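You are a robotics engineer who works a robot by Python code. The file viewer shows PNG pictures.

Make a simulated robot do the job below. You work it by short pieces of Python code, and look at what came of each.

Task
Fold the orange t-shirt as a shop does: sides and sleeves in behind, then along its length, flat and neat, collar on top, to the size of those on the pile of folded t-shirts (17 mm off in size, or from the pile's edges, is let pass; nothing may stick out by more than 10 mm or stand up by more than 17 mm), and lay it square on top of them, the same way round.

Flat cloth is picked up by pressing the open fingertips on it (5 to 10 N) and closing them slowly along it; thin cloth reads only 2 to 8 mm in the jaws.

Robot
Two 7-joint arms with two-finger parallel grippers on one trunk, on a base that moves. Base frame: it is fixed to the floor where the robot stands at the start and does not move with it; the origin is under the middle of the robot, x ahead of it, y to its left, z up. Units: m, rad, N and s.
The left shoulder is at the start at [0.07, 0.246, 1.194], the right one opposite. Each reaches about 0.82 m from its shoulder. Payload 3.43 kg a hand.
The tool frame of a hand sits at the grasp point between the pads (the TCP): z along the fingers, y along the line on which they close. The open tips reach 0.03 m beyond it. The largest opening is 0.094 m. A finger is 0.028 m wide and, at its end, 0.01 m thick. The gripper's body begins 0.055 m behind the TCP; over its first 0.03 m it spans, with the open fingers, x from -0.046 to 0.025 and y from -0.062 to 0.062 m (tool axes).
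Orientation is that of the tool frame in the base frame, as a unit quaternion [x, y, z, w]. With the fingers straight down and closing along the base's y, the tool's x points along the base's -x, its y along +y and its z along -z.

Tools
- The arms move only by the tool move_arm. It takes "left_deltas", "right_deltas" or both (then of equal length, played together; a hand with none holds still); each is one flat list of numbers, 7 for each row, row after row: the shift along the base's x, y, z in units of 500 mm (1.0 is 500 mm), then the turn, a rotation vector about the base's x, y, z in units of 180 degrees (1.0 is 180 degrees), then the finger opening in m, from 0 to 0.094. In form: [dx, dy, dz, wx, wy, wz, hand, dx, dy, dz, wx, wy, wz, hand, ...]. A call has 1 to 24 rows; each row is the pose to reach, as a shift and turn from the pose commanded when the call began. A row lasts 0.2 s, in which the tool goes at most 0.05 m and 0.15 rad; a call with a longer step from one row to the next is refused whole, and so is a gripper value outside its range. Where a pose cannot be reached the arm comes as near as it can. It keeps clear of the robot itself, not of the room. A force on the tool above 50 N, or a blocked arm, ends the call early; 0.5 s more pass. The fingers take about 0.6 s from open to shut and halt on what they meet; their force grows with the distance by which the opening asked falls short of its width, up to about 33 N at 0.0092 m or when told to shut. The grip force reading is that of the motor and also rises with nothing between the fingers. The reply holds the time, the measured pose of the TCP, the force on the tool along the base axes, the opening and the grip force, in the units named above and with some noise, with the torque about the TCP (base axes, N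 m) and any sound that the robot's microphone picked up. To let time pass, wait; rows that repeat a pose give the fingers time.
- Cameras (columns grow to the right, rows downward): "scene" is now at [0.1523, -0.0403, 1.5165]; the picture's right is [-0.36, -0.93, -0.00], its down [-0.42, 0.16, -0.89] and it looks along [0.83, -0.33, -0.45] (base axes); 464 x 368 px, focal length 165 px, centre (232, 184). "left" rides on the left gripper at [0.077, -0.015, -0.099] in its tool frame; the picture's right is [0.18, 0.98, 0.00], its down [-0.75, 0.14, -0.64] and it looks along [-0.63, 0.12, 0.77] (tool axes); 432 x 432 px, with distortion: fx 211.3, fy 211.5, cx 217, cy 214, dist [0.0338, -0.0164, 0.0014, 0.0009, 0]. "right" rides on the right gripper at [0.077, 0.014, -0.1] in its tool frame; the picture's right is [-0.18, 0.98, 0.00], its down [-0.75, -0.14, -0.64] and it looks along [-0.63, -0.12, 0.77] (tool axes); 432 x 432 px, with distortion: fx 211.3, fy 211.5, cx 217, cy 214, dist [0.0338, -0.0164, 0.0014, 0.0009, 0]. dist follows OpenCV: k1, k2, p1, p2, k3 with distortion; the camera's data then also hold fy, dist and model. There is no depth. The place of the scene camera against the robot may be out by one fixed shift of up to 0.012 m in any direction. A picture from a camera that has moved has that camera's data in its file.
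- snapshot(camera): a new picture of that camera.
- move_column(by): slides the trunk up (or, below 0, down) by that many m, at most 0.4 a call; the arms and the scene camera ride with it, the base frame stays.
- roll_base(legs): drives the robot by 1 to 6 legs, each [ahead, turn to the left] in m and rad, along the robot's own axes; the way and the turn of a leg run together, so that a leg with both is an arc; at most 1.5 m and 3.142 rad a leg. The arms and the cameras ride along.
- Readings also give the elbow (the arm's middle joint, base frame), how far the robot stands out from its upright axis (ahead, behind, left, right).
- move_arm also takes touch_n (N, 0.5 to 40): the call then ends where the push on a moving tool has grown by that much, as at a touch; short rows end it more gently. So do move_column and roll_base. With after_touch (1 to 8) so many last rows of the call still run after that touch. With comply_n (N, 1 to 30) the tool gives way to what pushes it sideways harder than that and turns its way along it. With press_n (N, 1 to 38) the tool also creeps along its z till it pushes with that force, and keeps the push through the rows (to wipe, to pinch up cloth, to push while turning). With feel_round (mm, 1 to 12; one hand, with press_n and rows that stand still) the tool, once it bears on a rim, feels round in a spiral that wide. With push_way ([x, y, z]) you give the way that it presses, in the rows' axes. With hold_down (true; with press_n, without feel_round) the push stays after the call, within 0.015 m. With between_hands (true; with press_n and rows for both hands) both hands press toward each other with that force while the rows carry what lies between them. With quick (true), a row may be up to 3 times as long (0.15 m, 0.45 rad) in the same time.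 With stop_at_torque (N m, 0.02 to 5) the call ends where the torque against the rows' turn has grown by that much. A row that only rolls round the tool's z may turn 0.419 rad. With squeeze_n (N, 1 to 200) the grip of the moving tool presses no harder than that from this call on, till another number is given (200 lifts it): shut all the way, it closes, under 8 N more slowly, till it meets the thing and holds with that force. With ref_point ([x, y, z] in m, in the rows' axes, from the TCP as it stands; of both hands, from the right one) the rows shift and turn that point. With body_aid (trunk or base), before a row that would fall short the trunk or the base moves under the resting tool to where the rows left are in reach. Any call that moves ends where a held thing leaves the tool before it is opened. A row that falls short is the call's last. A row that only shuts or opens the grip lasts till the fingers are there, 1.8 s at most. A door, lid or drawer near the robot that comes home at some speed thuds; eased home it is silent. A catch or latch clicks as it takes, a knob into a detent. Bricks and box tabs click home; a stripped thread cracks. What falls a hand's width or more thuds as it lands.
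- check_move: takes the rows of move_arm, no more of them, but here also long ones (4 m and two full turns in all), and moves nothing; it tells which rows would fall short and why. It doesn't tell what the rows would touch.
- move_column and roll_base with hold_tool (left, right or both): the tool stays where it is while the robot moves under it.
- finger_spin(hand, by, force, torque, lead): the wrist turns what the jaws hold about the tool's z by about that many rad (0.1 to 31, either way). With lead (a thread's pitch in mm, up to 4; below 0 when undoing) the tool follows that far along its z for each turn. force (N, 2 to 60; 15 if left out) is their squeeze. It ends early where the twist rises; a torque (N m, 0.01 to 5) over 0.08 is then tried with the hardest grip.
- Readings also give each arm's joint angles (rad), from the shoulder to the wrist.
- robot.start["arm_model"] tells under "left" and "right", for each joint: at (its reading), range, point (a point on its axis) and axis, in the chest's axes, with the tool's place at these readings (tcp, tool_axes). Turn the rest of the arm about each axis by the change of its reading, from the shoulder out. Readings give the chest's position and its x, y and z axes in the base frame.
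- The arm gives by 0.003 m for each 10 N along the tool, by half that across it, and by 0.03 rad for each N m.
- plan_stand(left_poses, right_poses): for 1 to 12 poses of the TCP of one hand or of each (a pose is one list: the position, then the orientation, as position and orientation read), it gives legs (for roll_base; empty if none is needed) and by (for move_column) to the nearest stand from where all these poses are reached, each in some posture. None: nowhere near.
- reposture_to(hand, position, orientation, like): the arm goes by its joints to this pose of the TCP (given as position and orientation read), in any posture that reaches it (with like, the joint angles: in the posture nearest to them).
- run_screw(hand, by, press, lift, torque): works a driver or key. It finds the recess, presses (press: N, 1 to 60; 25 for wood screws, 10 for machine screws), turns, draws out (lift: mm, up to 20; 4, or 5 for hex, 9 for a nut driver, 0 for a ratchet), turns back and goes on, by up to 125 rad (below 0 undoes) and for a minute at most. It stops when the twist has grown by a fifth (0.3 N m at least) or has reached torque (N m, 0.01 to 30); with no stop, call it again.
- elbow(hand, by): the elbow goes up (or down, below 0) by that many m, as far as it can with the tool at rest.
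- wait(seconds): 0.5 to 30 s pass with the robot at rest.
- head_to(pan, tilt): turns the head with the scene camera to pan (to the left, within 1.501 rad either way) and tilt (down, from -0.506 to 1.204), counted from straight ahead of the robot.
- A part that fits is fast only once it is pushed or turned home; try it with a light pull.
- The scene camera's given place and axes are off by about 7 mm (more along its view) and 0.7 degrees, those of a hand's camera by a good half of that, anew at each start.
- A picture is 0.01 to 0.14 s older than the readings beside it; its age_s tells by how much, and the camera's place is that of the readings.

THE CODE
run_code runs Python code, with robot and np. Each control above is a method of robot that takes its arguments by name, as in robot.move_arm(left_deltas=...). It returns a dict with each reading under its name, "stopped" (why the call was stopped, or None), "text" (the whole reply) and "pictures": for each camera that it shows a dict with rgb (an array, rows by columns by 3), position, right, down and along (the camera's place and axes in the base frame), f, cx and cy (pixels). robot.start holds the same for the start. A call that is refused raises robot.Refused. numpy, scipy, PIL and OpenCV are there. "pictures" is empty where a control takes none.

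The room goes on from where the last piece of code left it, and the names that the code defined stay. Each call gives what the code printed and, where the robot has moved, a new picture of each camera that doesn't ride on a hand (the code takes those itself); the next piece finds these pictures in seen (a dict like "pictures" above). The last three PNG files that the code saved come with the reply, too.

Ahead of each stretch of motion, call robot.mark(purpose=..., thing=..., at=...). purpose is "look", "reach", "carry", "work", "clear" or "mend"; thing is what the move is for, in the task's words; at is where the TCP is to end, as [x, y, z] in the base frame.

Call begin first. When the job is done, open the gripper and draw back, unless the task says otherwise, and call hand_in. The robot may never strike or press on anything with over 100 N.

Request:
begin()

```text
The code runs in /workdir/runs/start0.
clock: 0.0
left_position: [0.4894, -0.009, 1.2292]
left_orientation: [0.0, 1.0, 0.0, 0.0]
left_contact_force: [0.0, 0.0, 0.0]
left_ft_torque: [0.0, 0.0, 0.0]
left_opening: 0.094
left_finger_force: 0.0
left_joint angles: [2.623, -0.07, 0.731, 1.26, 0.241, -1.738, 1.257]
left_elbow: [0.232, 0.206, 1.4331]
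right_position: [0.3261, -0.3976, 1.164]
right_orientation: [0.0, 1.0, 0.0, 0.0]
right_contact_force: [0.0, 0.0, 0.0]
right_ft_torque: [0.0, 0.0, 0.0]
right_opening: 0.094
right_finger_force: 0.0
right_joint angles: [1.386, 1.721, 2.272, 2.203, -0.178, -2.578, 1.607]
right_elbow: [0.053, -0.536, 1.217]
trunk travel left (down, up): [-0.774, 0.066]
robot x, y, heading: [-0.0022, -0.0006, 0.002]
stands out: [0.54, 0.27, 0.31, 0.6]
chest position: [0.0001, -0.0002, 1.194]
chest axes: [[1.0, 0.0, -0.0001], [0.0, 1.0, 0.0002], [0.0001, -0.0002, 1.0]]
head pan, tilt: [-0.374, 0.464]
at 0 s; pictures: scene
```

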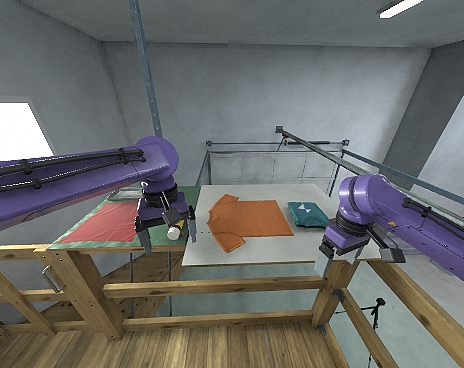

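```python
from PIL import Image
import cv2
print(robot.start.keys())
p=robot.start['pictures']['scene']
print({k:v for k,v in p.items() if k!='rgb'})
def save(p,name,s=2,crop=None):
    im=Image.fromarray(p['rgb'])
    if crop: im=im.crop(crop)
    im=im.resize((int(im.width*s),int(im.height*s)),Image.LANCZOS); im.save(name)
save(p,'s.png',5,(160,150,400,300))
for c in ['left','right']:
    r=robot.snapshot(camera=c)
    q=r['pictures'][c]
    print({k:v for k,v in q.items() if k!='rgb'})
    save(q,c+'.png',2)
print(robot.start['arm_model'])
```

```text
dict_keys(['stopped', 'text', 'clock', 'left_position', 'left_orientation', 'left_contact_force', 'left_ft_torque', 'left_opening', 'left_finger_force', 'left_joint angles', 'left_elbow', 'right_position', 'right_orientation', 'right_contact_force', 'right_ft_torque', 'right_opening', 'right_finger_force', 'right_joint angles', 'right_elbow', 'trunk travel left (down, up)', 'robot x, y, heading', 'stands out', 'chest position', 'chest axes', 'head pan, tilt', 'pictures', 'arm_model'])
{'position': array([ 0.1523, -0.0403,  1.5165]), 'right': array([-3.643e-01, -9.313e-01, -1.000e-04]), 'down': array([-0.4176,  0.1635, -0.8938]), 'along': array([ 0.8324, -0.3256, -0.4485]), 'f': 165.1, 'cx': 232.0, 'cy': 184.0, 'age_s': 0.039}
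{'position': array([ 0.4124, -0.0232,  1.3275]), 'right': array([-1.863e-01,  9.825e-01,  3.000e-04]), 'down': array([0.7522, 0.1424, 0.6434]), 'along': array([ 0.6321,  0.1202, -0.7655]), 'f': 211.3, 'cx': 217.0, 'cy': 214.0, 'fy': 211.5, 'dist': array([ 0.0338, -0.0164,  0.0014,  0.0009,  0.    ]), 'model': 'radial', 'age_s': 0.015}
{'position': array([ 0.2489, -0.3839,  1.2638]), 'right': array([1.823e-01, 9.832e-01, 1.000e-04]), 'down': array([ 0.7535, -0.1397,  0.6424]), 'along': array([ 0.6317, -0.117 , -0.7664]), 'f': 211.3, 'cx': 217.0, 'cy': 214.0, 'fy': 211.5, 'dist': array([ 0.0338, -0.0164,  0.0014,  0.0009,  0.    ]), 'model': 'radial', 'age_s': 0.041}
{'left': {'at': [2.62271, -0.06981, 0.73147, 1.25943, 0.2412, -1.7387, 1.25699], 'range': [[-1.15192, 2.96706], [-0.40143, 2.56563], [-2.56563, 2.56563], [0.03491, 2.51327], [-2.86234, 2.86234], [-2.86234, 2.86234], [-3.00197, 3.00197]], 'point': [[0.0699, 0.1773, 0.0], [0.0699, 0.2465, 0.0], [0.1128, 0.2405, 0.0753], [0.2316, 0.2066, 0.2387], [0.3196, 0.1405, 0.2536], [0.489, -0.0086, 0.2253], [0.489, -0.0086, 0.1703]], 'axis': [[0.0, -1.0, 0.0002], [-0.8684, 0.0001, 0.4958], [-0.4946, 0.0695, -0.8663], [0.6057, 0.7424, -0.2863], [-0.7448, 0.6556, 0.1243], [-0.824, -0.2678, 0.4994], [-0.0009, -0.0001, 1.0]], 'slides': [False, False, False, False, False, False, False], 'tcp': [0.4892, -0.0086, 0.0353], 'tool_axes': [[-1.0, -0.0005, -0.0009], [-0.0005, 1.0, 0.0001], [0.0009, 0.0001, -1.0]]}, 'right': {'at': [1.38527, 1.72124, 2.27224, 2.20261, -0.17767, -2.57785, 1.60658], 'range': [[-1.15192, 2.96706], [-0.40143, 2.56563], [-2.56563, 2.56563], [0.03491, 2.51327], [-2.86234, 2.86234], [-2.86234, 2.86234], [-3.00197, 3.00197]], 'point': [[0.0699, -0.1768, 0.0001], [0.0699, -0.246, 0.0001], [0.0571, -0.3319, 0.0025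], [0.0528, -0.5357, 0.0229], [0.148, -0.5088, 0.0732], [0.3259, -0.397, 0.1603], [0.3259, -0.397, 0.1053]], 'axis': [[0.0, -1.0, 0.0002], [-0.1843, -0.0002, -0.9829], [-0.1473, -0.9887, 0.0278], [-0.4863, 0.0969, 0.8684], [0.782, 0.4916, 0.3831], [0.8653, 0.0308, -0.5003], [-0.0002, -0.0008, -1.0]], 'slides': [False, False, False, False, False, False, False], 'tcp': [0.3259, -0.3971, -0.0297], 'tool_axes': [[-1.0, -0.0002, 0.0002], [-0.0002, 1.0, -0.0008], [-0.0002, -0.0008, -1.0]]}}
at 0 s; pictures: s.png, left.png, right.png
```

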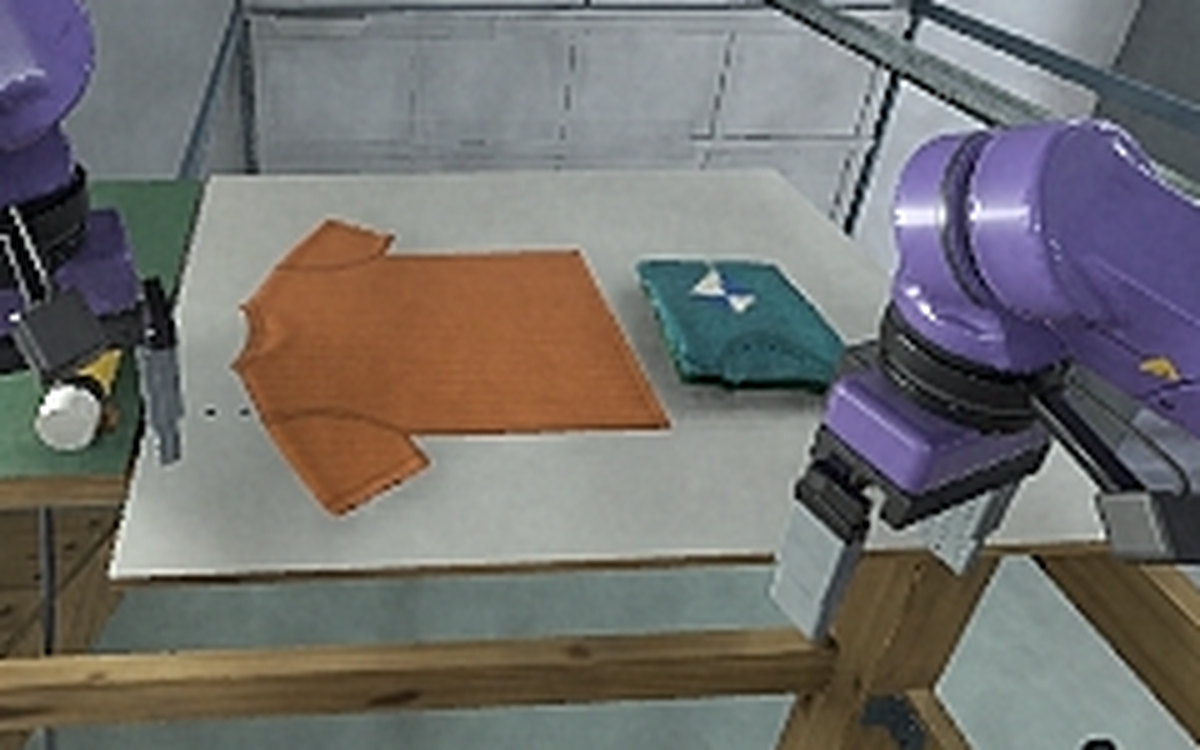

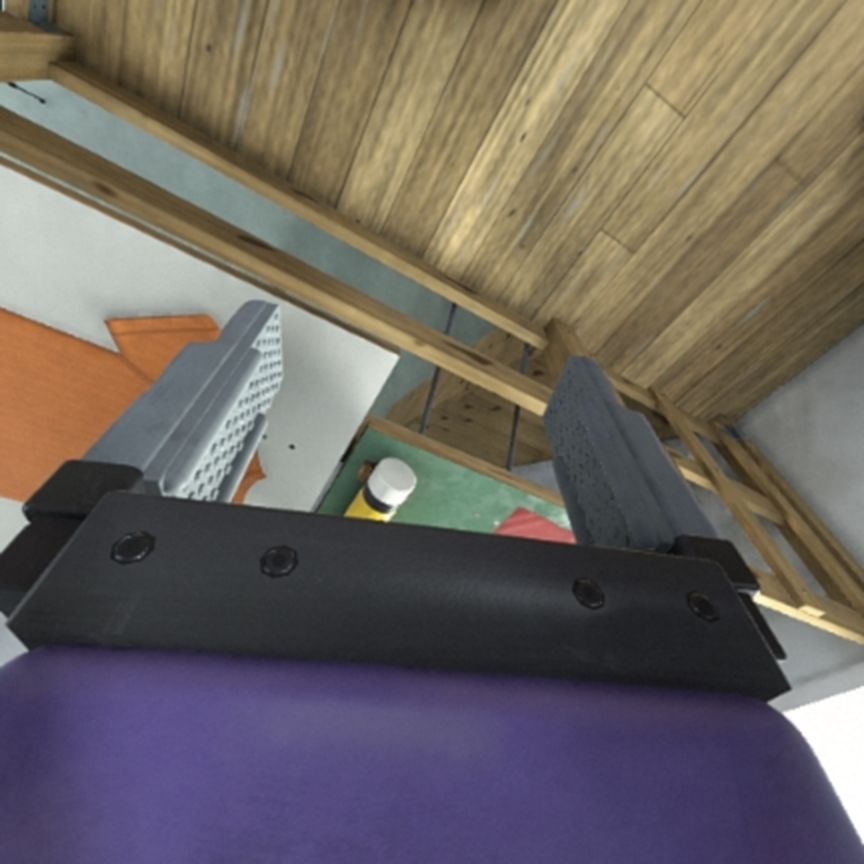

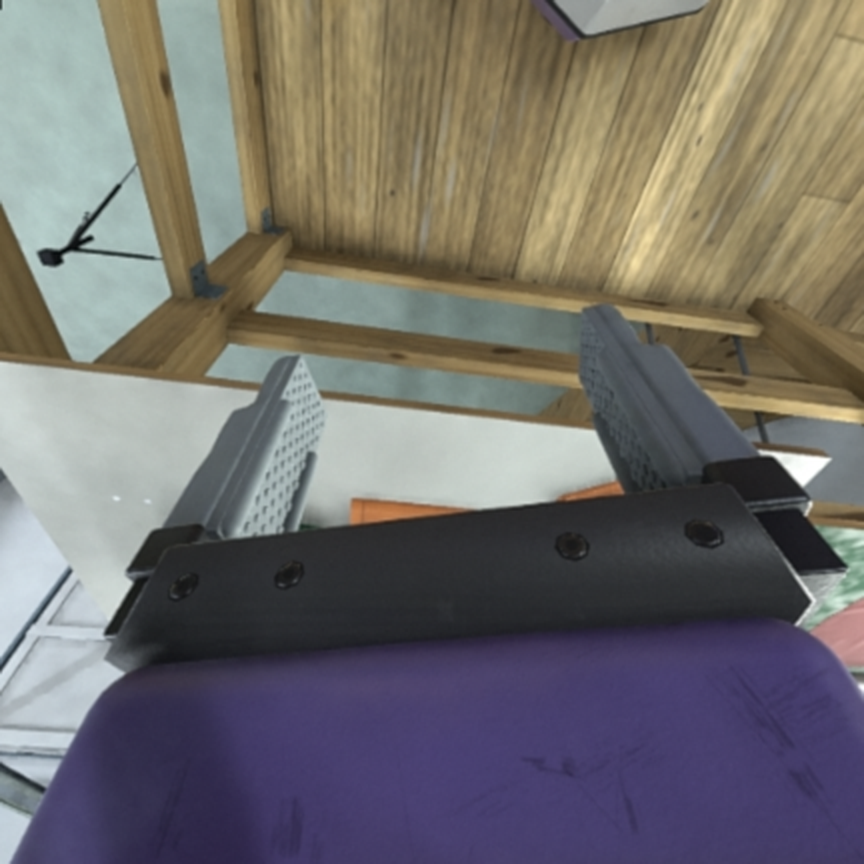

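```python
def ray(p,u,v):
    if 'dist' in p:
        K=np.array([[p['f'],0,p['cx']],[0,p['fy'],p['cy']],[0,0,1]])
        x,y=cv2.undistortPoints(np.array([[[u,v]]],float),K,np.array(p['dist']))[0,0]
    else:
        x,y=(u-p['cx'])/p['f'],(v-p['cy'])/p['f']
    d=np.array(p['along'])+x*np.array(p['right'])+y*np.array(p['down'])
    return np.array(p['position']),d/np.linalg.norm(d)
def onz(p,u,v,z):
    o,d=ray(p,u,v); return o+d*(z-o[2])/d[2]
def tri(rays):
    A=np.zeros((3,3));b=np.zeros(3)
    for o,d in rays:
        M=np.eye(3)-np.outer(d,d);A+=M;b+=M@o
    x=np.linalg.solve(A,b)
    return x,[round(float(np.linalg.norm(np.cross(x-o,d))),4) for o,d in rays]
def proj(p,X):
    X=np.atleast_2d(X)-p['position']
    c=np.stack([X@p['right'],X@p['down'],X@p['along']],1)
    x=c[:,0]/c[:,2];y=c[:,1]/c[:,2]
    if 'dist' in p:
        k1,k2,p1,p2,k3=p['dist'];r2=x*x+y*y
        g=1+k1*r2+k2*r2*r2
        x,y=x*g+2*p1*x*y+p2*(r2+2*x*x),y*g+p1*(r2+2*y*y)+2*p2*x*y
    return np.stack([x*p['f']+p['cx'],y*p.get('fy',p['f'])+p['cy']],1),c[:,2]
S0=p
L0=robot.snapshot(camera='left')['pictures']['left'];R0=robot.snapshot(camera='right')['pictures']['right']
sc=lambda u,v:(u/5+160-.5,v/5+150-.5)
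h=lambda u,v:(u/2-.5,v/2-.5)
np.set_printoptions(precision=4,suppress=True)
print(tri([ray(S0,*sc(112,577)),ray(L0,*h(399,354)),ray(R0,*h(830,457))]))
print(tri([ray(S0,*sc(210,412)),ray(L0,*h(292,447))]))
print(tri([ray(S0,*sc(430,462)),ray(L0,*h(107,321))]))
print(tri([ray(S0,*sc(670,428)),ray(R0,*h(352,499))]))
```

```text
(array([ 0.6501, -0.0166,  0.9201]), [0.0015, 0.0015, 0.0002])
(array([ 0.7878, -0.1282,  0.9423]), [0.003, 0.003])
(array([ 0.6604, -0.3075,  0.9297]), [0.0025, 0.0025])
(array([ 0.6235, -0.5565,  0.9175]), [0.0023, 0.0023])
at 0 s; pictures: none, as the robot has not moved
```

```python
def ortho(p,z,xr,yr,res=0.001,name=None,grid=0.05):
    # image up = +x, image left = +y
    xs=np.arange(xr[1],xr[0],-res);ys=np.arange(yr[1],yr[0],-res)
    Y,X=np.meshgrid(ys,xs)
    uv,d=proj(p,np.stack([X.ravel(),Y.ravel(),np.full(X.size,z)],1))
    uv[d<0.01]=-1000
    im=cv2.remap(p['rgb'],uv[:,0].reshape(X.shape).astype(np.float32),uv[:,1].reshape(X.shape).astype(np.float32),cv2.INTER_CUBIC)
    im=np.ascontiguousarray(im)
    if name:
        g=im.copy()
        if grid:
            for x in np.arange(np.ceil(xr[0]/grid)*grid,xr[1],grid):
                r=int(round((xr[1]-x)/res));cv2.line(g,(0,r),(g.shape[1],r),(255,255,0),1);
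            for y in np.arange(np.ceil(yr[0]/grid)*grid,yr[1],grid):
                c=int(round((yr[1]-y)/res));cv2.line(g,(c,0),(c,g.shape[0]),(255,255,0),1)
            g=cv2.addWeighted(g,0.3,im,0.7,0)
            for x in np.arange(np.ceil(xr[0]/grid)*grid,xr[1],grid):
                r=int(round((xr[1]-x)/res));cv2.putText(g,'%.2f'%x,(2,r-2),0,0.4,(0,0,255),1)
            for y in np.arange(np.ceil(yr[0]/grid)*grid,yr[1],grid):
                c=int(round((yr[1]-y)/res));cv2.putText(g,'%.2f'%y,(c+2,12),0,0.4,(0,0,255),1)
        Image.fromarray(g).save(name)
    return im
ortho(S0,0.92,(0.1,1.5),(-1.3,0.2),0.0015,'o.png',0.1);
for u,v in [(112,577),(1100,540),(210,176),(778,171)]: print(onz(S0,*sc(u,v),0.92))
print()
for u,v in [(338,517),(430,462),(412,435),(670,428),(580,251),(385,255),(392,236),(330,219),(240,305),(232,366)]: print(onz(S0,*sc(u,v),0.92))
```

```text
[ 0.6491 -0.0153  0.92  ]
[ 0.3785 -0.8047  0.92  ]
[ 1.3366 -0.2419  0.92  ]
[ 1.0196 -1.1009  0.92  ]

[ 0.638  -0.2071  0.92  ]
[ 0.666  -0.3099  0.92  ]
[ 0.7041 -0.3085  0.92  ]
[ 0.6191 -0.5519  0.92  ]
[ 0.9312 -0.6613  0.92  ]
[ 1.0182 -0.4114  0.92  ]
[ 1.0602 -0.4397  0.92  ]
[ 1.1367 -0.3748  0.92  ]
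[ 0.978  -0.2027  0.92  ]
[ 0.8704 -0.1673  0.92  ]
at 0 s; pictures: o.png
```

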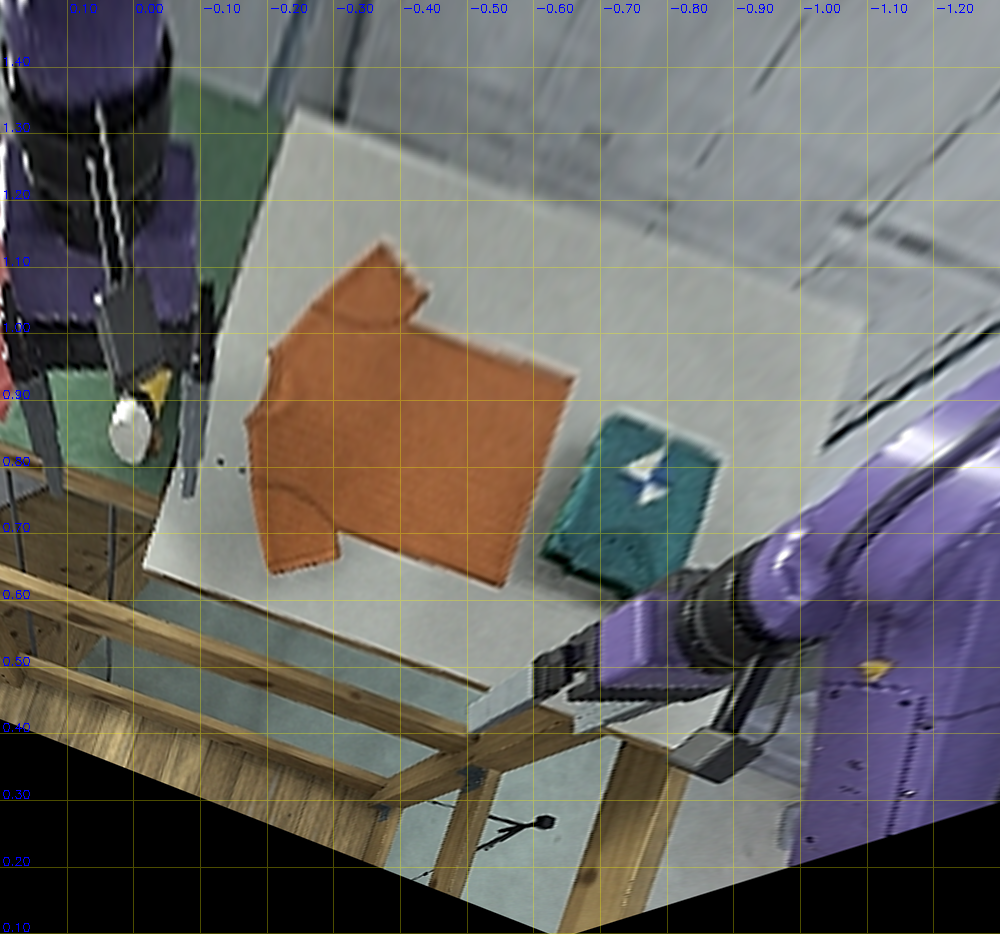

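```python
from scipy.spatial.transform import Rotation as Rot
th=np.radians(-18.9)
A=np.array([np.cos(th),np.sin(th),0]);B=np.array([-np.sin(th),np.cos(th),0])
tb=lambda X:np.array([X@A,X@B,X[2]])
save(S0,'s.png',3,(0,150,464,368))
for u,v in [(125,337),(220,330),(310,327)]: print('floor',tb(onz(S0,u,v,0)))
for u,v in [(290,272),(520,302),(750,335)]: print('floor R',tb(onz(R0,*h(u,v),0)))
# rail: line triangulation
for z in (0.1,0.2,0.4,0.5,0.6,0.7):
    print(z,'mid rail near top edge', tb(onz(S0,220,285,z)),tb(onz(R0,*h(450,342),z)),'base corner',onz(R0,*h(575,38),z),onz(L0,*h(480,2),z))
for u,v in [(338,517),(430,462),(412,435),(670,428),(580,251),(385,255),(392,236),(330,219),(240,305),(232,366),(112,577),(1100,540)]: print(tb(onz(S0,*sc(u,v),0.92)))
def qd(yaw,pitch=0):
    # fingers down, closing along y turned by yaw; pitch>0 tips the fingers ahead
    return (Rot.from_euler('z',yaw)*Rot.from_euler('y',-pitch)*Rot.from_quat([0,1,0,0]))
W=lambda a,b,z:a*A+b*B+np.array([0,0,z])
for far in (1.0,1.08,1.15):
  for pit in (0,0.4):
    q=list(qd(th,pit).as_quat())
    try:
        r=robot.plan_stand(left_poses=[list(W(far,0.03,0.95))+q,list(W(0.78,0.03,0.95))+q],right_poses=[list(W(far,-0.3,0.95))+q,list(W(0.78,-0.3,0.95))+q])
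        print(far,pit,r['text'])
    except Exception as e: print(e)
```

```text
floor [0.7577 0.7561 0.    ]
floor [ 0.7691  0.0741 -0.    ]
floor [ 0.7582 -0.601   0.    ]
floor R [ 0.8702 -0.6415  0.    ]
floor R [0.8599 0.0583 0.    ]
floor R [0.8636 0.825  0.    ]
0.1 mid rail near top edge [1.0424 0.0768 0.1   ] [ 0.9745 -0.1453  0.1   ] base corner [ 0.2524 -0.0995  0.1   ] [0.2932 0.0471 0.1   ]
0.2 mid rail near top edge [0.9799 0.0722 0.2   ] [ 0.9217 -0.1571  0.2   ] base corner [ 0.2521 -0.124   0.2   ] [0.3029 0.0414 0.2   ]
0.4 mid rail near top edge [0.8549 0.0629 0.4   ] [ 0.8161 -0.1807  0.4   ] base corner [ 0.2515 -0.1728  0.4   ] [0.3223 0.0299 0.4   ]
0.5 mid rail near top edge [0.7924 0.0583 0.5   ] [ 0.7633 -0.1925  0.5   ] base corner [ 0.2512 -0.1973  0.5   ] [0.332  0.0242 0.5   ]
0.6 mid rail near top edge [0.7299 0.0536 0.6   ] [ 0.7104 -0.2043  0.6   ] base corner [ 0.2509 -0.2217  0.6   ] [0.3418 0.0185 0.6   ]
0.7 mid rail near top edge [0.6674 0.049  0.7   ] [ 0.6576 -0.2161  0.7   ] base corner [ 0.2506 -0.2461  0.7   ] [0.3515 0.0128 0.7   ]
[0.6707 0.0107 0.92  ]
[ 0.7305 -0.0775  0.92  ]
[ 0.766  -0.0638  0.92  ]
[ 0.7644 -0.3216  0.92  ]
[ 1.0952 -0.324   0.92  ]
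[ 1.0966 -0.0595  0.92  ]
[ 1.1454 -0.0725  0.92  ]
[1.1968 0.0136 0.92  ]
[0.991 0.125 0.92 ]
[0.8776 0.1237 0.92  ]
[0.6191 0.1958 0.92  ]
[ 0.6188 -0.6388  0.92  ]
1.0 0 legs: [[0.0, -0.675], [0.4802, 0.0], [0.0, 0.414]]
by: 0.0
1.0 0.4 legs: [[0.0, -0.785], [0.4243, 0.0], [0.0, 0.524]]
by: 0.0
1.08 0 legs: [[0.0, -0.785], [0.5303, 0.0], [0.0, 0.524]]
by: 0.0
1.08 0.4 legs: [[0.0, -0.166], [0.4562, 0.0], [0.0, -0.358]]
by: 0.0
1.15 0 legs: None
by: None
1.15 0.4 legs: None
by: None
at 0 s; pictures: scene, s.png
```

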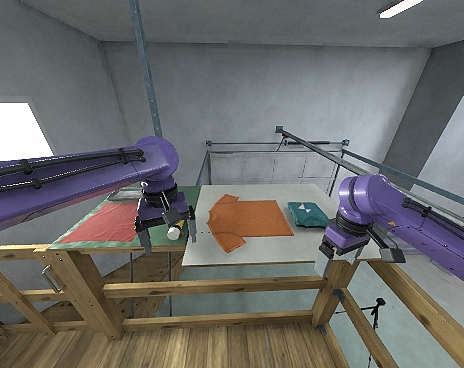

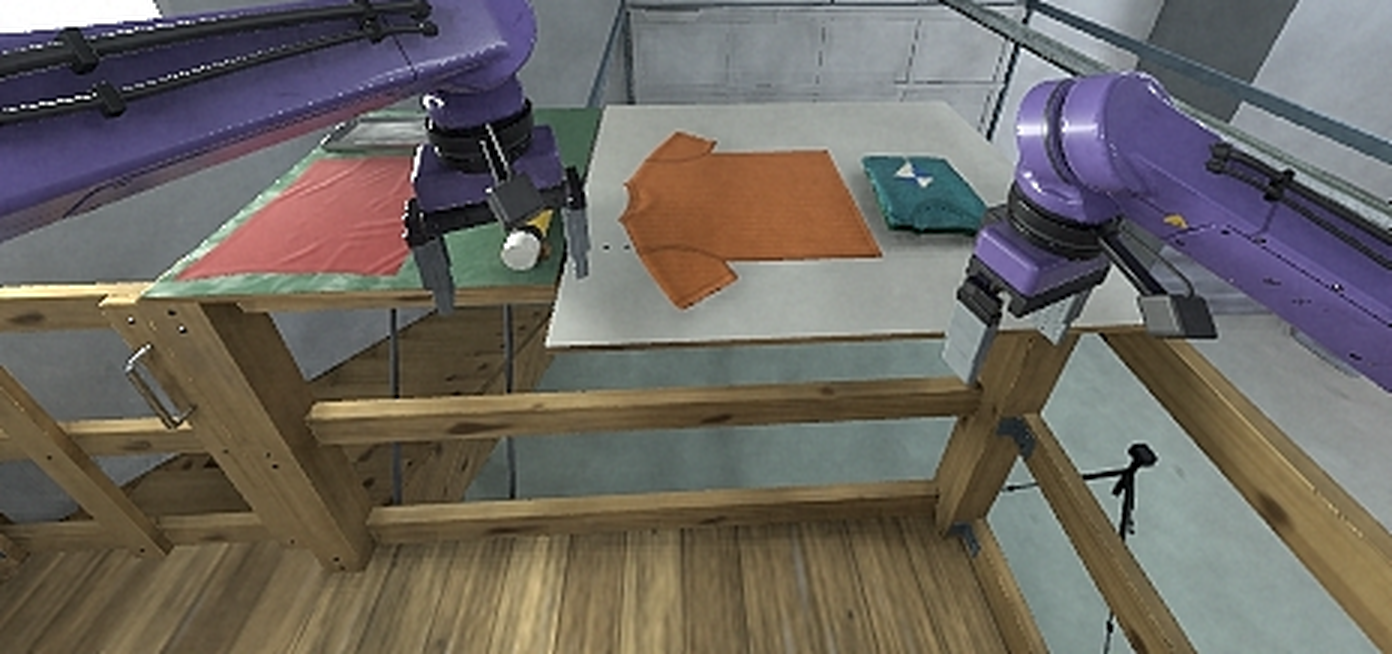

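```python
s3=lambda u,v:(u/3-.5,v/3+150-.5)
for nm,a,b in [('mid rail right end near bottom',(980,412),(229,341)),('low rail right end',(937,505),(287,268)),('post foot',(938,535),(290,232)),('bracket',(1015,432),(205,283)),('left low rail end',(372,535),(757,335))]:
    x,e=tri([ray(S0,*s3(*a)),ray(R0,*h(*b))]);print(nm,tb(x),e)
x,e=tri([ray(S0,*s3(520,250)),ray(L0,*h(393,480))]);print('cap',tb(x),e)
for u,v in [(533,0),(565,38),(580,38),(700,12),(708,0)]: print([onz(R0,*h(u,v),z)[:2] for z in (0.1,0.2,0.3)])
for u,v in [(1105,340),(1392,600),(1160,335),(1392,505)]: print([tb(onz(S0,*s3(u,v),z))[:2] for z in (0.85,0.9,0.95)])
q=list(qd(th,0).as_quat())
for far in (1.06,1.1,1.11,1.12,1.13,1.14):
    r=robot.plan_stand(left_poses=[list(W(far,0.1,0.95))+q],right_poses=[list(W(far,-0.38,0.95))+q])
    x=np.zeros(3);hd=0
    if r.get('legs'):
        for d,t in r['legs']:
            x+=d*np.array([np.cos(hd),np.sin(hd),0]);hd+=t
    print(far,r.get('legs'),r.get('by'),tb(x),np.degrees(hd-th))
```

```text
mid rail right end near bottom [ 0.83   -0.6473  0.4322] [0.0325, 0.0325]
low rail right end [ 0.8742 -0.6783 -0.0884] [0.0197, 0.0197]
post foot [ 0.7968 -0.6649 -0.1186] [0.0025, 0.0025]
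bracket [ 0.7491 -0.6875  0.4259] [0.0033, 0.0033]
left low rail end [0.801  0.7583 0.087 ] [0.0234, 0.0234]
cap [0.7474 0.2557 0.976 ] [0.0028, 0.0028]
[array([ 0.1822, -0.1803]), array([ 0.1879, -0.1978]), array([ 0.1936, -0.2153])]
[array([ 0.2487, -0.1192]), array([ 0.2487, -0.142 ]), array([ 0.2487, -0.1647])]
[array([ 0.2542, -0.0897]), array([ 0.2538, -0.115 ]), array([ 0.2533, -0.1403])]
[array([0.2577, 0.1393]), array([0.2569, 0.0943]), array([0.2562, 0.0494])]
[array([0.2424, 0.1513]), array([0.243 , 0.1053]), array([0.2435, 0.0593])]
[array([ 0.6472, -0.6368]), array([ 0.6105, -0.5882]), array([ 0.5737, -0.5396])]
[array([ 0.3473, -0.6926]), array([ 0.333 , -0.6398]), array([ 0.3187, -0.587 ])]
[array([ 0.6521, -0.7291]), array([ 0.615 , -0.6736]), array([ 0.5779, -0.618 ])]
[array([ 0.4239, -0.7976]), array([ 0.4039, -0.7369]), array([ 0.3839, -0.6762])]
1.06 [[0.0, -0.464], [0.5031, 0.0], [0.0, 0.202]] 0.0 [ 0.4986 -0.0673  0.    ] 3.8885057675724286
1.1 [[0.0, -0.464], [0.5031, 0.0], [0.0, 0.202]] 0.0 [ 0.4986 -0.0673  0.    ] 3.8885057675724286
1.11 [[0.0, -0.464], [0.5031, 0.0], [0.0, 0.202]] 0.0 [ 0.4986 -0.0673  0.    ] 3.8885057675724286
1.12 [[0.0, -0.464], [0.5031, 0.0], [0.0, 0.202]] 0.0 [ 0.4986 -0.0673  0.    ] 3.8885057675724286
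1.13 [[0.0, -0.464], [0.5031, 0.0], [0.0, 0.202]] 0.0 [ 0.4986 -0.0673  0.    ] 3.8885057675724286
1.14 None None [0. 0. 0.] 18.9
at 0 s; pictures: scene
```

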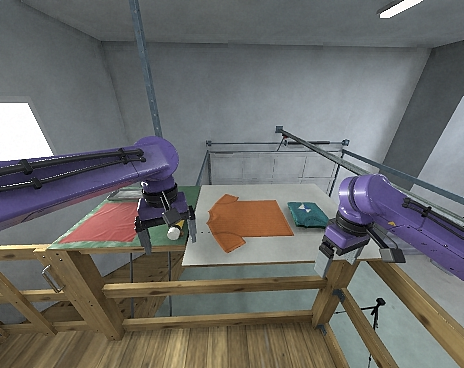

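```python
q=list(qd(0,0).as_quat())
for X in ([-1.3,0.3,1.1],[0,1.5,1.1],[-0.2,1.9,1.1]):
    r=robot.plan_stand(left_poses=[X+q]);print(X,r.get('legs'))
# own kinematic model
AM=robot.start['arm_model']
def fk(side,q):
    m=AM[side];R=np.eye(3);t=np.zeros(3);pts=[]
    for i in range(7):
        ax=np.array(m['axis'][i]);ax/=np.linalg.norm(ax);p=np.array(m['point'][i])
        pts.append(R@p+t)
        Ri=Rot.from_rotvec(ax*(q[i]-m['at'][i])).as_matrix()
        t=t+R@(p-Ri@p);R=R@Ri
    return R@np.array(m['tcp'])+t,R@np.array(m['tool_axes']).T,np.array(pts)
from scipy.optimize import least_squares
def ik(side,pos,Rm,q0=None):
    m=AM[side];rg=np.array(m['range']);q0=np.array(m['at']) if q0 is None else np.array(q0)
    def f(q):
        p,R,_=fk(side,q)
        return np.r_[p-pos,0.2*Rot.from_matrix(R@Rm.T).as_rotvec(),0.0005*(q-q0)]
    s=least_squares(f,np.clip(q0,rg[:,0]+.03,rg[:,1]-.03),bounds=(rg[:,0]+.02,rg[:,1]-.02))
    return s.x,np.linalg.norm(s.fun[:6])
def test(side,a,b,z,yaw,pitch=0,a0=0.46,b0=-0.13,hd=0,cz=1.194):
    Rb=Rot.from_euler('z',np.radians(hd))
    pos=Rb.inv().apply([a-a0,b-b0,z-cz])
    R=(Rb.inv()*Rot.from_euler('y',-np.radians(pitch))*qd(np.radians(yaw))).as_matrix()
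    q,e=ik(side,pos,R);pts=fk(side,q)[2]
    print(side,(a,b,z,yaw,pitch),'err %.4f'%e,np.round(q,2),'ext %.3f'%np.linalg.norm(pts[5]-pts[1]),'elbow',np.round(pts[3],2))
for a in [('left',0.69,0.0,0.95,-90),('right',0.78,-0.3,0.95,90),('left',1.0,0,0.95,-90),('left',1.17,0,0.95,-90),('left',1.17,0,0.95,-90,30),('left',1.09,0.05,0.95,-90),('right',1.085,-0.3,0.95,90),('left',0.99,0.09,0.95,180),('right',0.87,0.09,0.95,0),('left',0.99,-0.3,0.96,180),('right',0.87,-0.3,0.96,0)]:
    test(*a)
```

```text
[-1.3, 0.3, 1.1] [[-0.9, 0.0]]
[0, 1.5, 1.1] [[0.0, -1.571], [-0.825, 0.0], [0.0, 1.571]]
[-0.2, 1.9, 1.1] None
left (0.69, 0.0, 0.95, -90, 0) err 0.0390 [ 2.59  0.08  0.63  2.49 -0.68 -0.61 -0.07] ext 0.259 elbow [0.24 0.25 0.23]
right (0.78, -0.3, 0.95, 90, 0) err 0.0000 [ 0.68  0.98  2.23  2.46 -1.11 -2.32  0.55] ext 0.267 elbow [ 0.2  -0.47 -0.13]
left (1.0, 0, 0.95, -90, 0) err 0.0000 [ 2.02  0.39  0.8   1.55 -0.73 -1.23 -0.37] ext 0.487 elbow [0.33 0.34 0.1 ]
left (1.17, 0, 0.95, -90, 0) err 0.0189 [ 1.57 -0.12  0.68  0.19 -0.21 -1.62 -0.85] ext 0.627 elbow [ 0.36  0.19 -0.02]
left (1.17, 0, 0.95, -90, 30) err 0.0000 [ 1.92  0.12  0.58  1.1  -0.98 -0.71 -0.53] ext 0.563 elbow [0.35 0.26 0.08]
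left (1.09, 0.05, 0.95, -90, 0) err 0.0000 [ 1.88  0.3   0.76  1.08 -0.53 -1.36 -0.68] ext 0.567 elbow [0.35 0.31 0.07]
right (1.085, -0.3, 0.95, 90, 0) err 0.0000 [ 1.23  0.41  2.01  1.1  -1.28 -2.08 -0.26] ext 0.563 elbow [ 0.33 -0.34 -0.08]
left (0.99, 0.09, 0.95, 180, 0) err 0.0031 [ 2.33 -0.38 -0.24  1.68  0.9  -0.91  2.98] ext 0.462 elbow [0.29 0.15 0.17]
right (0.87, 0.09, 0.95, 0, 0) err 0.0044 [ 1.41 -0.38  1.57  1.02 -1.14 -1.85  1.99] ext 0.574 elbow [ 0.32 -0.11 -0.04]
left (0.99, -0.3, 0.96, 180, 0) err 0.1280 [ 2.27 -0.38  0.46  1.51  0.85 -0.37  2.98] ext 0.496 elbow [0.29 0.13 0.15]
right (0.87, -0.3, 0.96, 0, 0) err 0.0000 [ 1.01  0.91  2.03  2.15 -1.09 -2.18  1.9 ] ext 0.351 elbow [ 0.25 -0.46 -0.09]
at 0 s; pictures: scene
```

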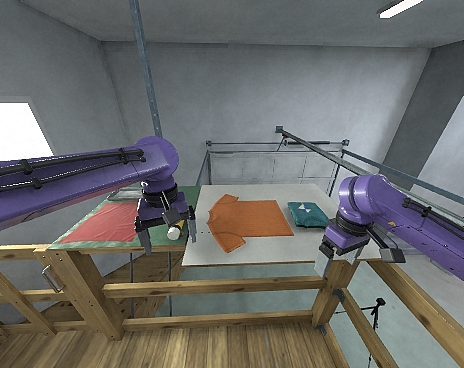

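```python
from scipy.optimize import fsolve
def arc(x,hd,l,t):
    c=l*np.sinc(t/2/np.pi);return x+c*np.array([np.cos(hd+t/2),np.sin(hd+t/2)]),hd+t
goal=W(0.39,-0.13,0)[:2]
def f(v):
    x,hd=arc(np.zeros(2),0,v[0],v[2]);x,hd=arc(x,hd,v[1],th-v[2]);return np.r_[x-goal,v[0]-v[1]]
v=fsolve(f,[0.2,0.2,-0.9]);print(v,th-v[2])
robot.mark(purpose='reach',thing='orange t-shirt',at=list(W(0.88,-0.14,1.229)))
r=robot.roll_base(legs=[[v[0],v[2]],[v[1],th-v[2]]]);print(r['text'])
robot.mark(purpose='look',thing='orange t-shirt and pile of folded t-shirts',at=list(r['left_position']))
r=robot.head_to(pan=-0.1,tilt=1.0);print(r['text'])
print(tb(np.array(r['chest position'])))
S1=robot.snapshot(camera='scene')['pictures']['scene'];L1=robot.snapshot(camera='left')['pictures']['left'];R1=robot.snapshot(camera='right')['pictures']['right']
save(S1,'s.png',3);save(L1,'l.png',2);save(R1,'r.png',2)
```

```text
[ 0.2148  0.2148 -1.1361] 0.8061918302460009
clock: 5.8
left_position: [0.7895, -0.4235, 1.2291]
left_orientation: [0.166, 0.986, 0.0, 0.0]
left_contact_force: [0.0, 0.0, 0.3]
left_ft_torque: [-0.01, 0.0, 0.0]
left_opening: 0.094
left_finger_force: 0.1
left_joint angles: [2.623, -0.072, 0.73, 1.258, 0.244, -1.74, 1.257]
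left_elbow: [0.616, -0.136, 1.433]
right_position: [0.5085, -0.7368, 1.1643]
right_orientation: [0.166, 0.986, 0.0, -0.001]
right_contact_force: [-0.6, 0.5, -0.1]
right_ft_torque: [-0.07, -0.08, -0.03]
right_opening: 0.094
right_finger_force: 0.0
right_joint angles: [1.386, 1.719, 2.274, 2.201, -0.175, -2.581, 1.611]
right_elbow: [0.205, -0.779, 1.217]
trunk travel left (down, up): [-0.774, 0.066]
robot x, y, heading: [0.3301, -0.2541, -0.332]
stands out: [0.54, 0.27, 0.31, 0.6]
chest position: [0.3303, -0.2548, 1.194]
chest axes: [[0.9449, -0.3274, -0.0007], [0.3274, 0.9449, -0.0001], [0.0007, -0.0001, 1.0]]
head pan, tilt: [-0.374, 0.464]
clock: 7.2
left_position: [0.7888, -0.4236, 1.2295]
left_orientation: [0.166, 0.986, 0.0, 0.0]
left_contact_force: [-0.2, 0.2, -0.2]
left_ft_torque: [-0.03, -0.03, 0.0]
left_opening: 0.094
left_finger_force: 0.1
left_joint angles: [2.623, -0.072, 0.73, 1.258, 0.244, -1.74, 1.257]
left_elbow: [0.616, -0.136, 1.433]
right_position: [0.5079, -0.7369, 1.1644]
right_orientation: [0.166, 0.986, 0.0, 0.0]
right_contact_force: [-0.8, 0.2, 0.6]
right_ft_torque: [-0.02, -0.12, -0.02]
right_opening: 0.094
right_finger_force: 0.1
right_joint angles: [1.386, 1.719, 2.274, 2.201, -0.175, -2.581, 1.611]
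right_elbow: [0.205, -0.779, 1.217]
trunk travel left (down, up): [-0.774, 0.066]
robot x, y, heading: [0.3301, -0.2541, -0.332]
stands out: [0.54, 0.27, 0.31, 0.6]
chest position: [0.3296, -0.2549, 1.194]
chest axes: [[0.9449, -0.3274, -0.0001], [0.3274, 0.9449, 0.0002], [0.0, -0.0002, 1.0]]
head pan, tilt: [-0.101, 1.0]
[ 0.3944 -0.1344  1.194 ]
at 7 s; pictures: scene, s.png, l.png, r.png
```

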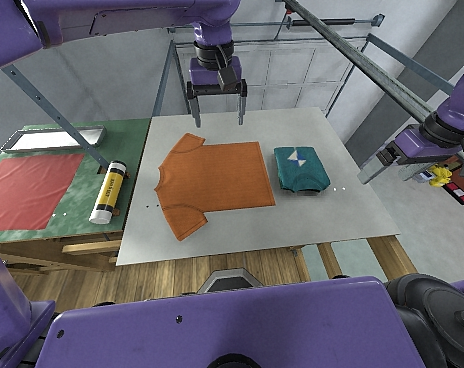

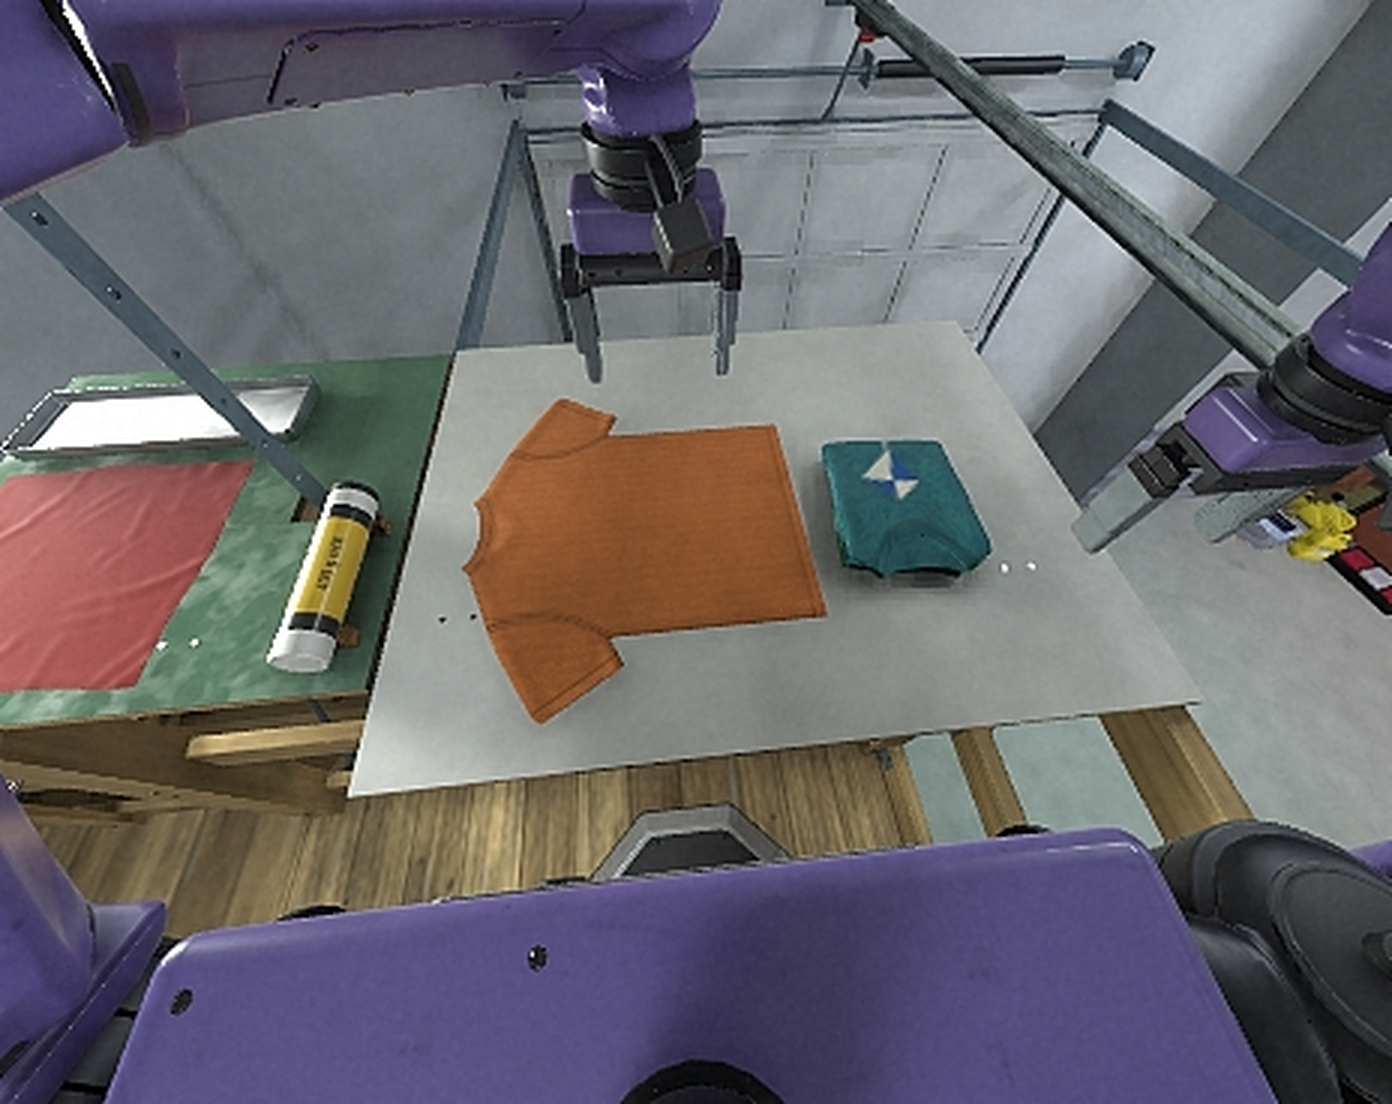

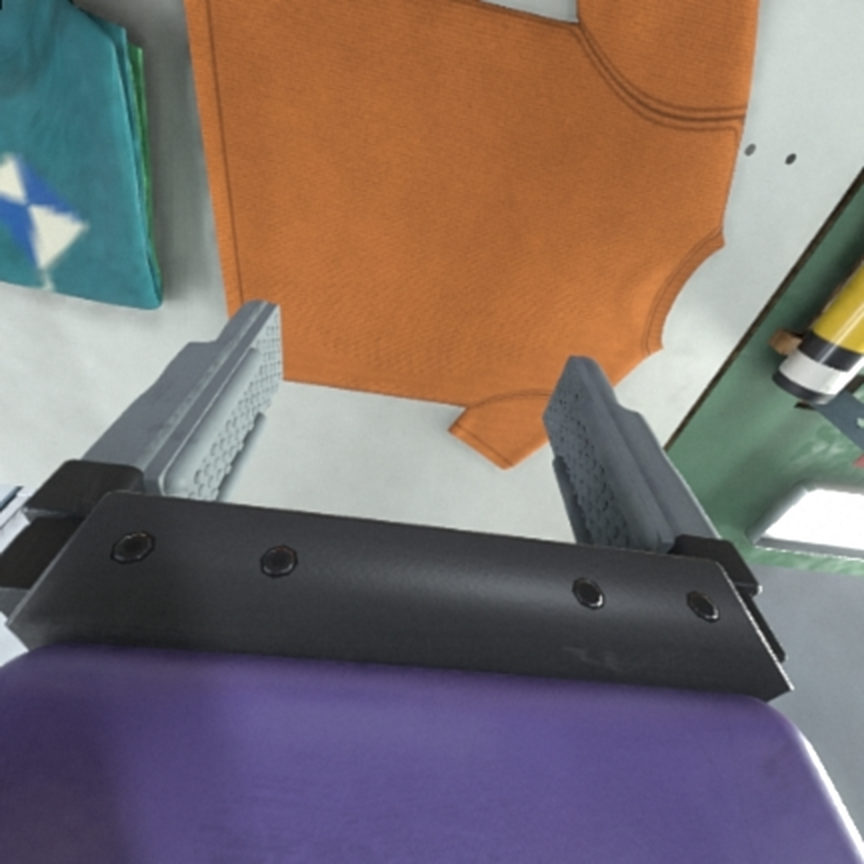

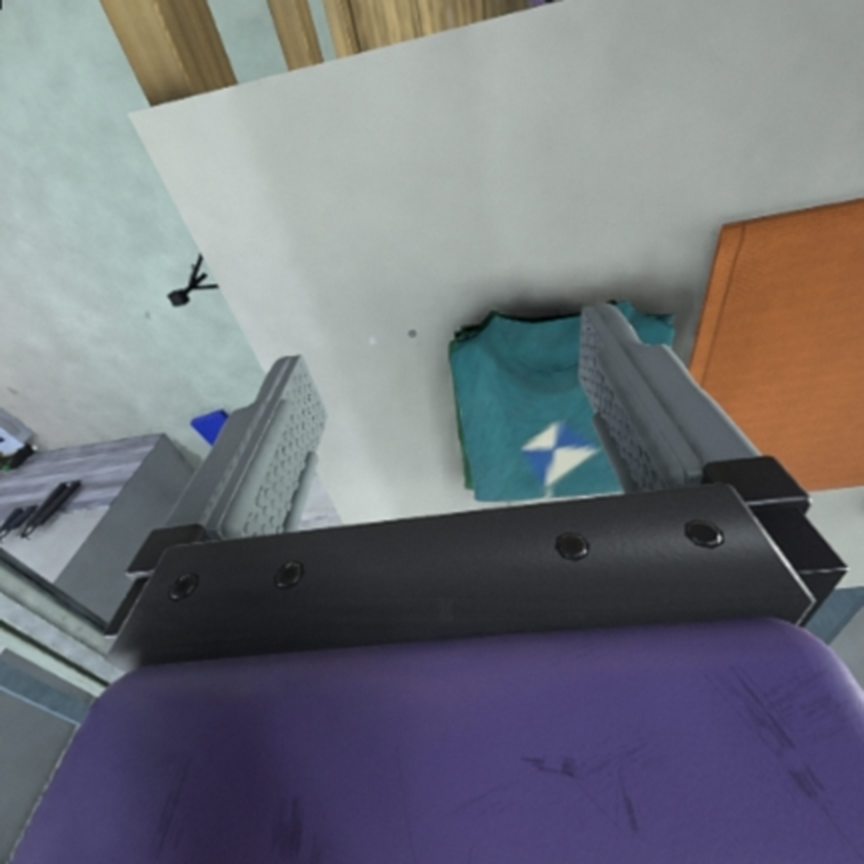

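```python
RT=Rot.from_euler('z',th)
def T(p):
    q=dict(p)
    for k in('position','right','down','along'): q[k]=RT.inv().apply(p[k])
    return q
def snap(c,n=3):
    ps=[robot.snapshot(camera=c)['pictures'][c] for i in range(n)]
    q=dict(ps[-1]);q['rgb']=np.mean([p['rgb'] for p in ps],0).round().astype(np.uint8)
    for k in('position','right','down','along'): q[k]=np.mean([p[k] for p in ps],0)
    return T(q)
s0,l0,r0=T(S0),T(L0),T(R0)
s1,l1,r1=snap('scene',5),snap('left'),snap('right')
g3=lambda u,v:(u/3-.5,v/3-.5)
pts={'hem near':[(s1,g3(826,616)),(r1,h(723,225)),(r0,h(352,499)),(s0,sc(670,428))],
'far sleeve tip':[(s1,g3(564,398)),(l1,h(507,469)),(s0,sc(330,219))],
'far cuff low':[(s1,g3(616,416)),(l1,h(448,430))],
'near armpit':[(s1,g3(612,636)),(l1,h(578,23))],
'neck near':[(s1,g3(464,568)),(l1,h(724,245))],
'dot':[(s1,g3(442,620)),(l1,h(791,159)),(l0,h(292,447))],
'table corner':[(s1,g3(1199,702)),(r1,h(129,114))],
'logo mid':[(s1,g3(891,476)),(l1,h(28,203)),(r1,h(555,448))],
'pile far left':[(s1,g3(823,445)),(l1,h(158,307))],
'pile far right':[(s1,g3(940,441)),(r1,h(476,500))],
'pile sh right':[(s1,g3(990,548)),(r1,h(451,345))],
'pile sh left':[(s1,g3(846,560)),(r1,h(671,318)),(l1,h(124,28))],
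'rod foot':[(s1,g3(318,497)),(l1,h(812,400))]}
for k,v in pts.items(): print(k,*tri([ray(p,*uv) for p,uv in v]))
ortho(s1,0.922,(0.6,1.25),(-0.65,0.25),0.0008,'o1.png');
ortho(l1,0.922,(0.6,1.25),(-0.65,0.25),0.0008,'o2.png');
ortho(r1,0.922,(0.6,1.25),(-0.65,0.25),0.0008,'o3.png');
```

```text
hem near [ 0.7681 -0.324   0.9195] [0.0018, 0.0018, 0.0023, 0.0025]
far sleeve tip [1.1953 0.0112 0.9201] [0.0047, 0.0023, 0.0025]
far cuff low [ 1.1433 -0.0784  0.9188] [0.0011, 0.0011]
near armpit [ 0.7648 -0.0674  0.9246] [0.0002, 0.0002]
neck near [0.878  0.1192 0.9245] [0.0007, 0.0007]
dot [0.8085 0.1339 0.9234] [0.0015, 0.001, 0.0013]
table corner [ 0.6262 -0.7319  0.8944] [0.0006, 0.0006]
logo mid [ 0.9433 -0.4539  0.9566] [0.0039, 0.0032, 0.0018]
pile far left [ 1.0152 -0.3761  0.9544] [0.0026, 0.0026]
pile far right [ 1.0022 -0.5406  0.9569] [0.0009, 0.0009]
pile sh right [ 0.8175 -0.5373  0.9511] [0.0037, 0.0037]
pile sh left [ 0.8244 -0.3606  0.9469] [0.0027, 0.0015, 0.0023]
rod foot [1.0268 0.348  0.9092] [0.0035, 0.0035]
at 7 s; pictures: o1.png, o2.png, o3.png
```

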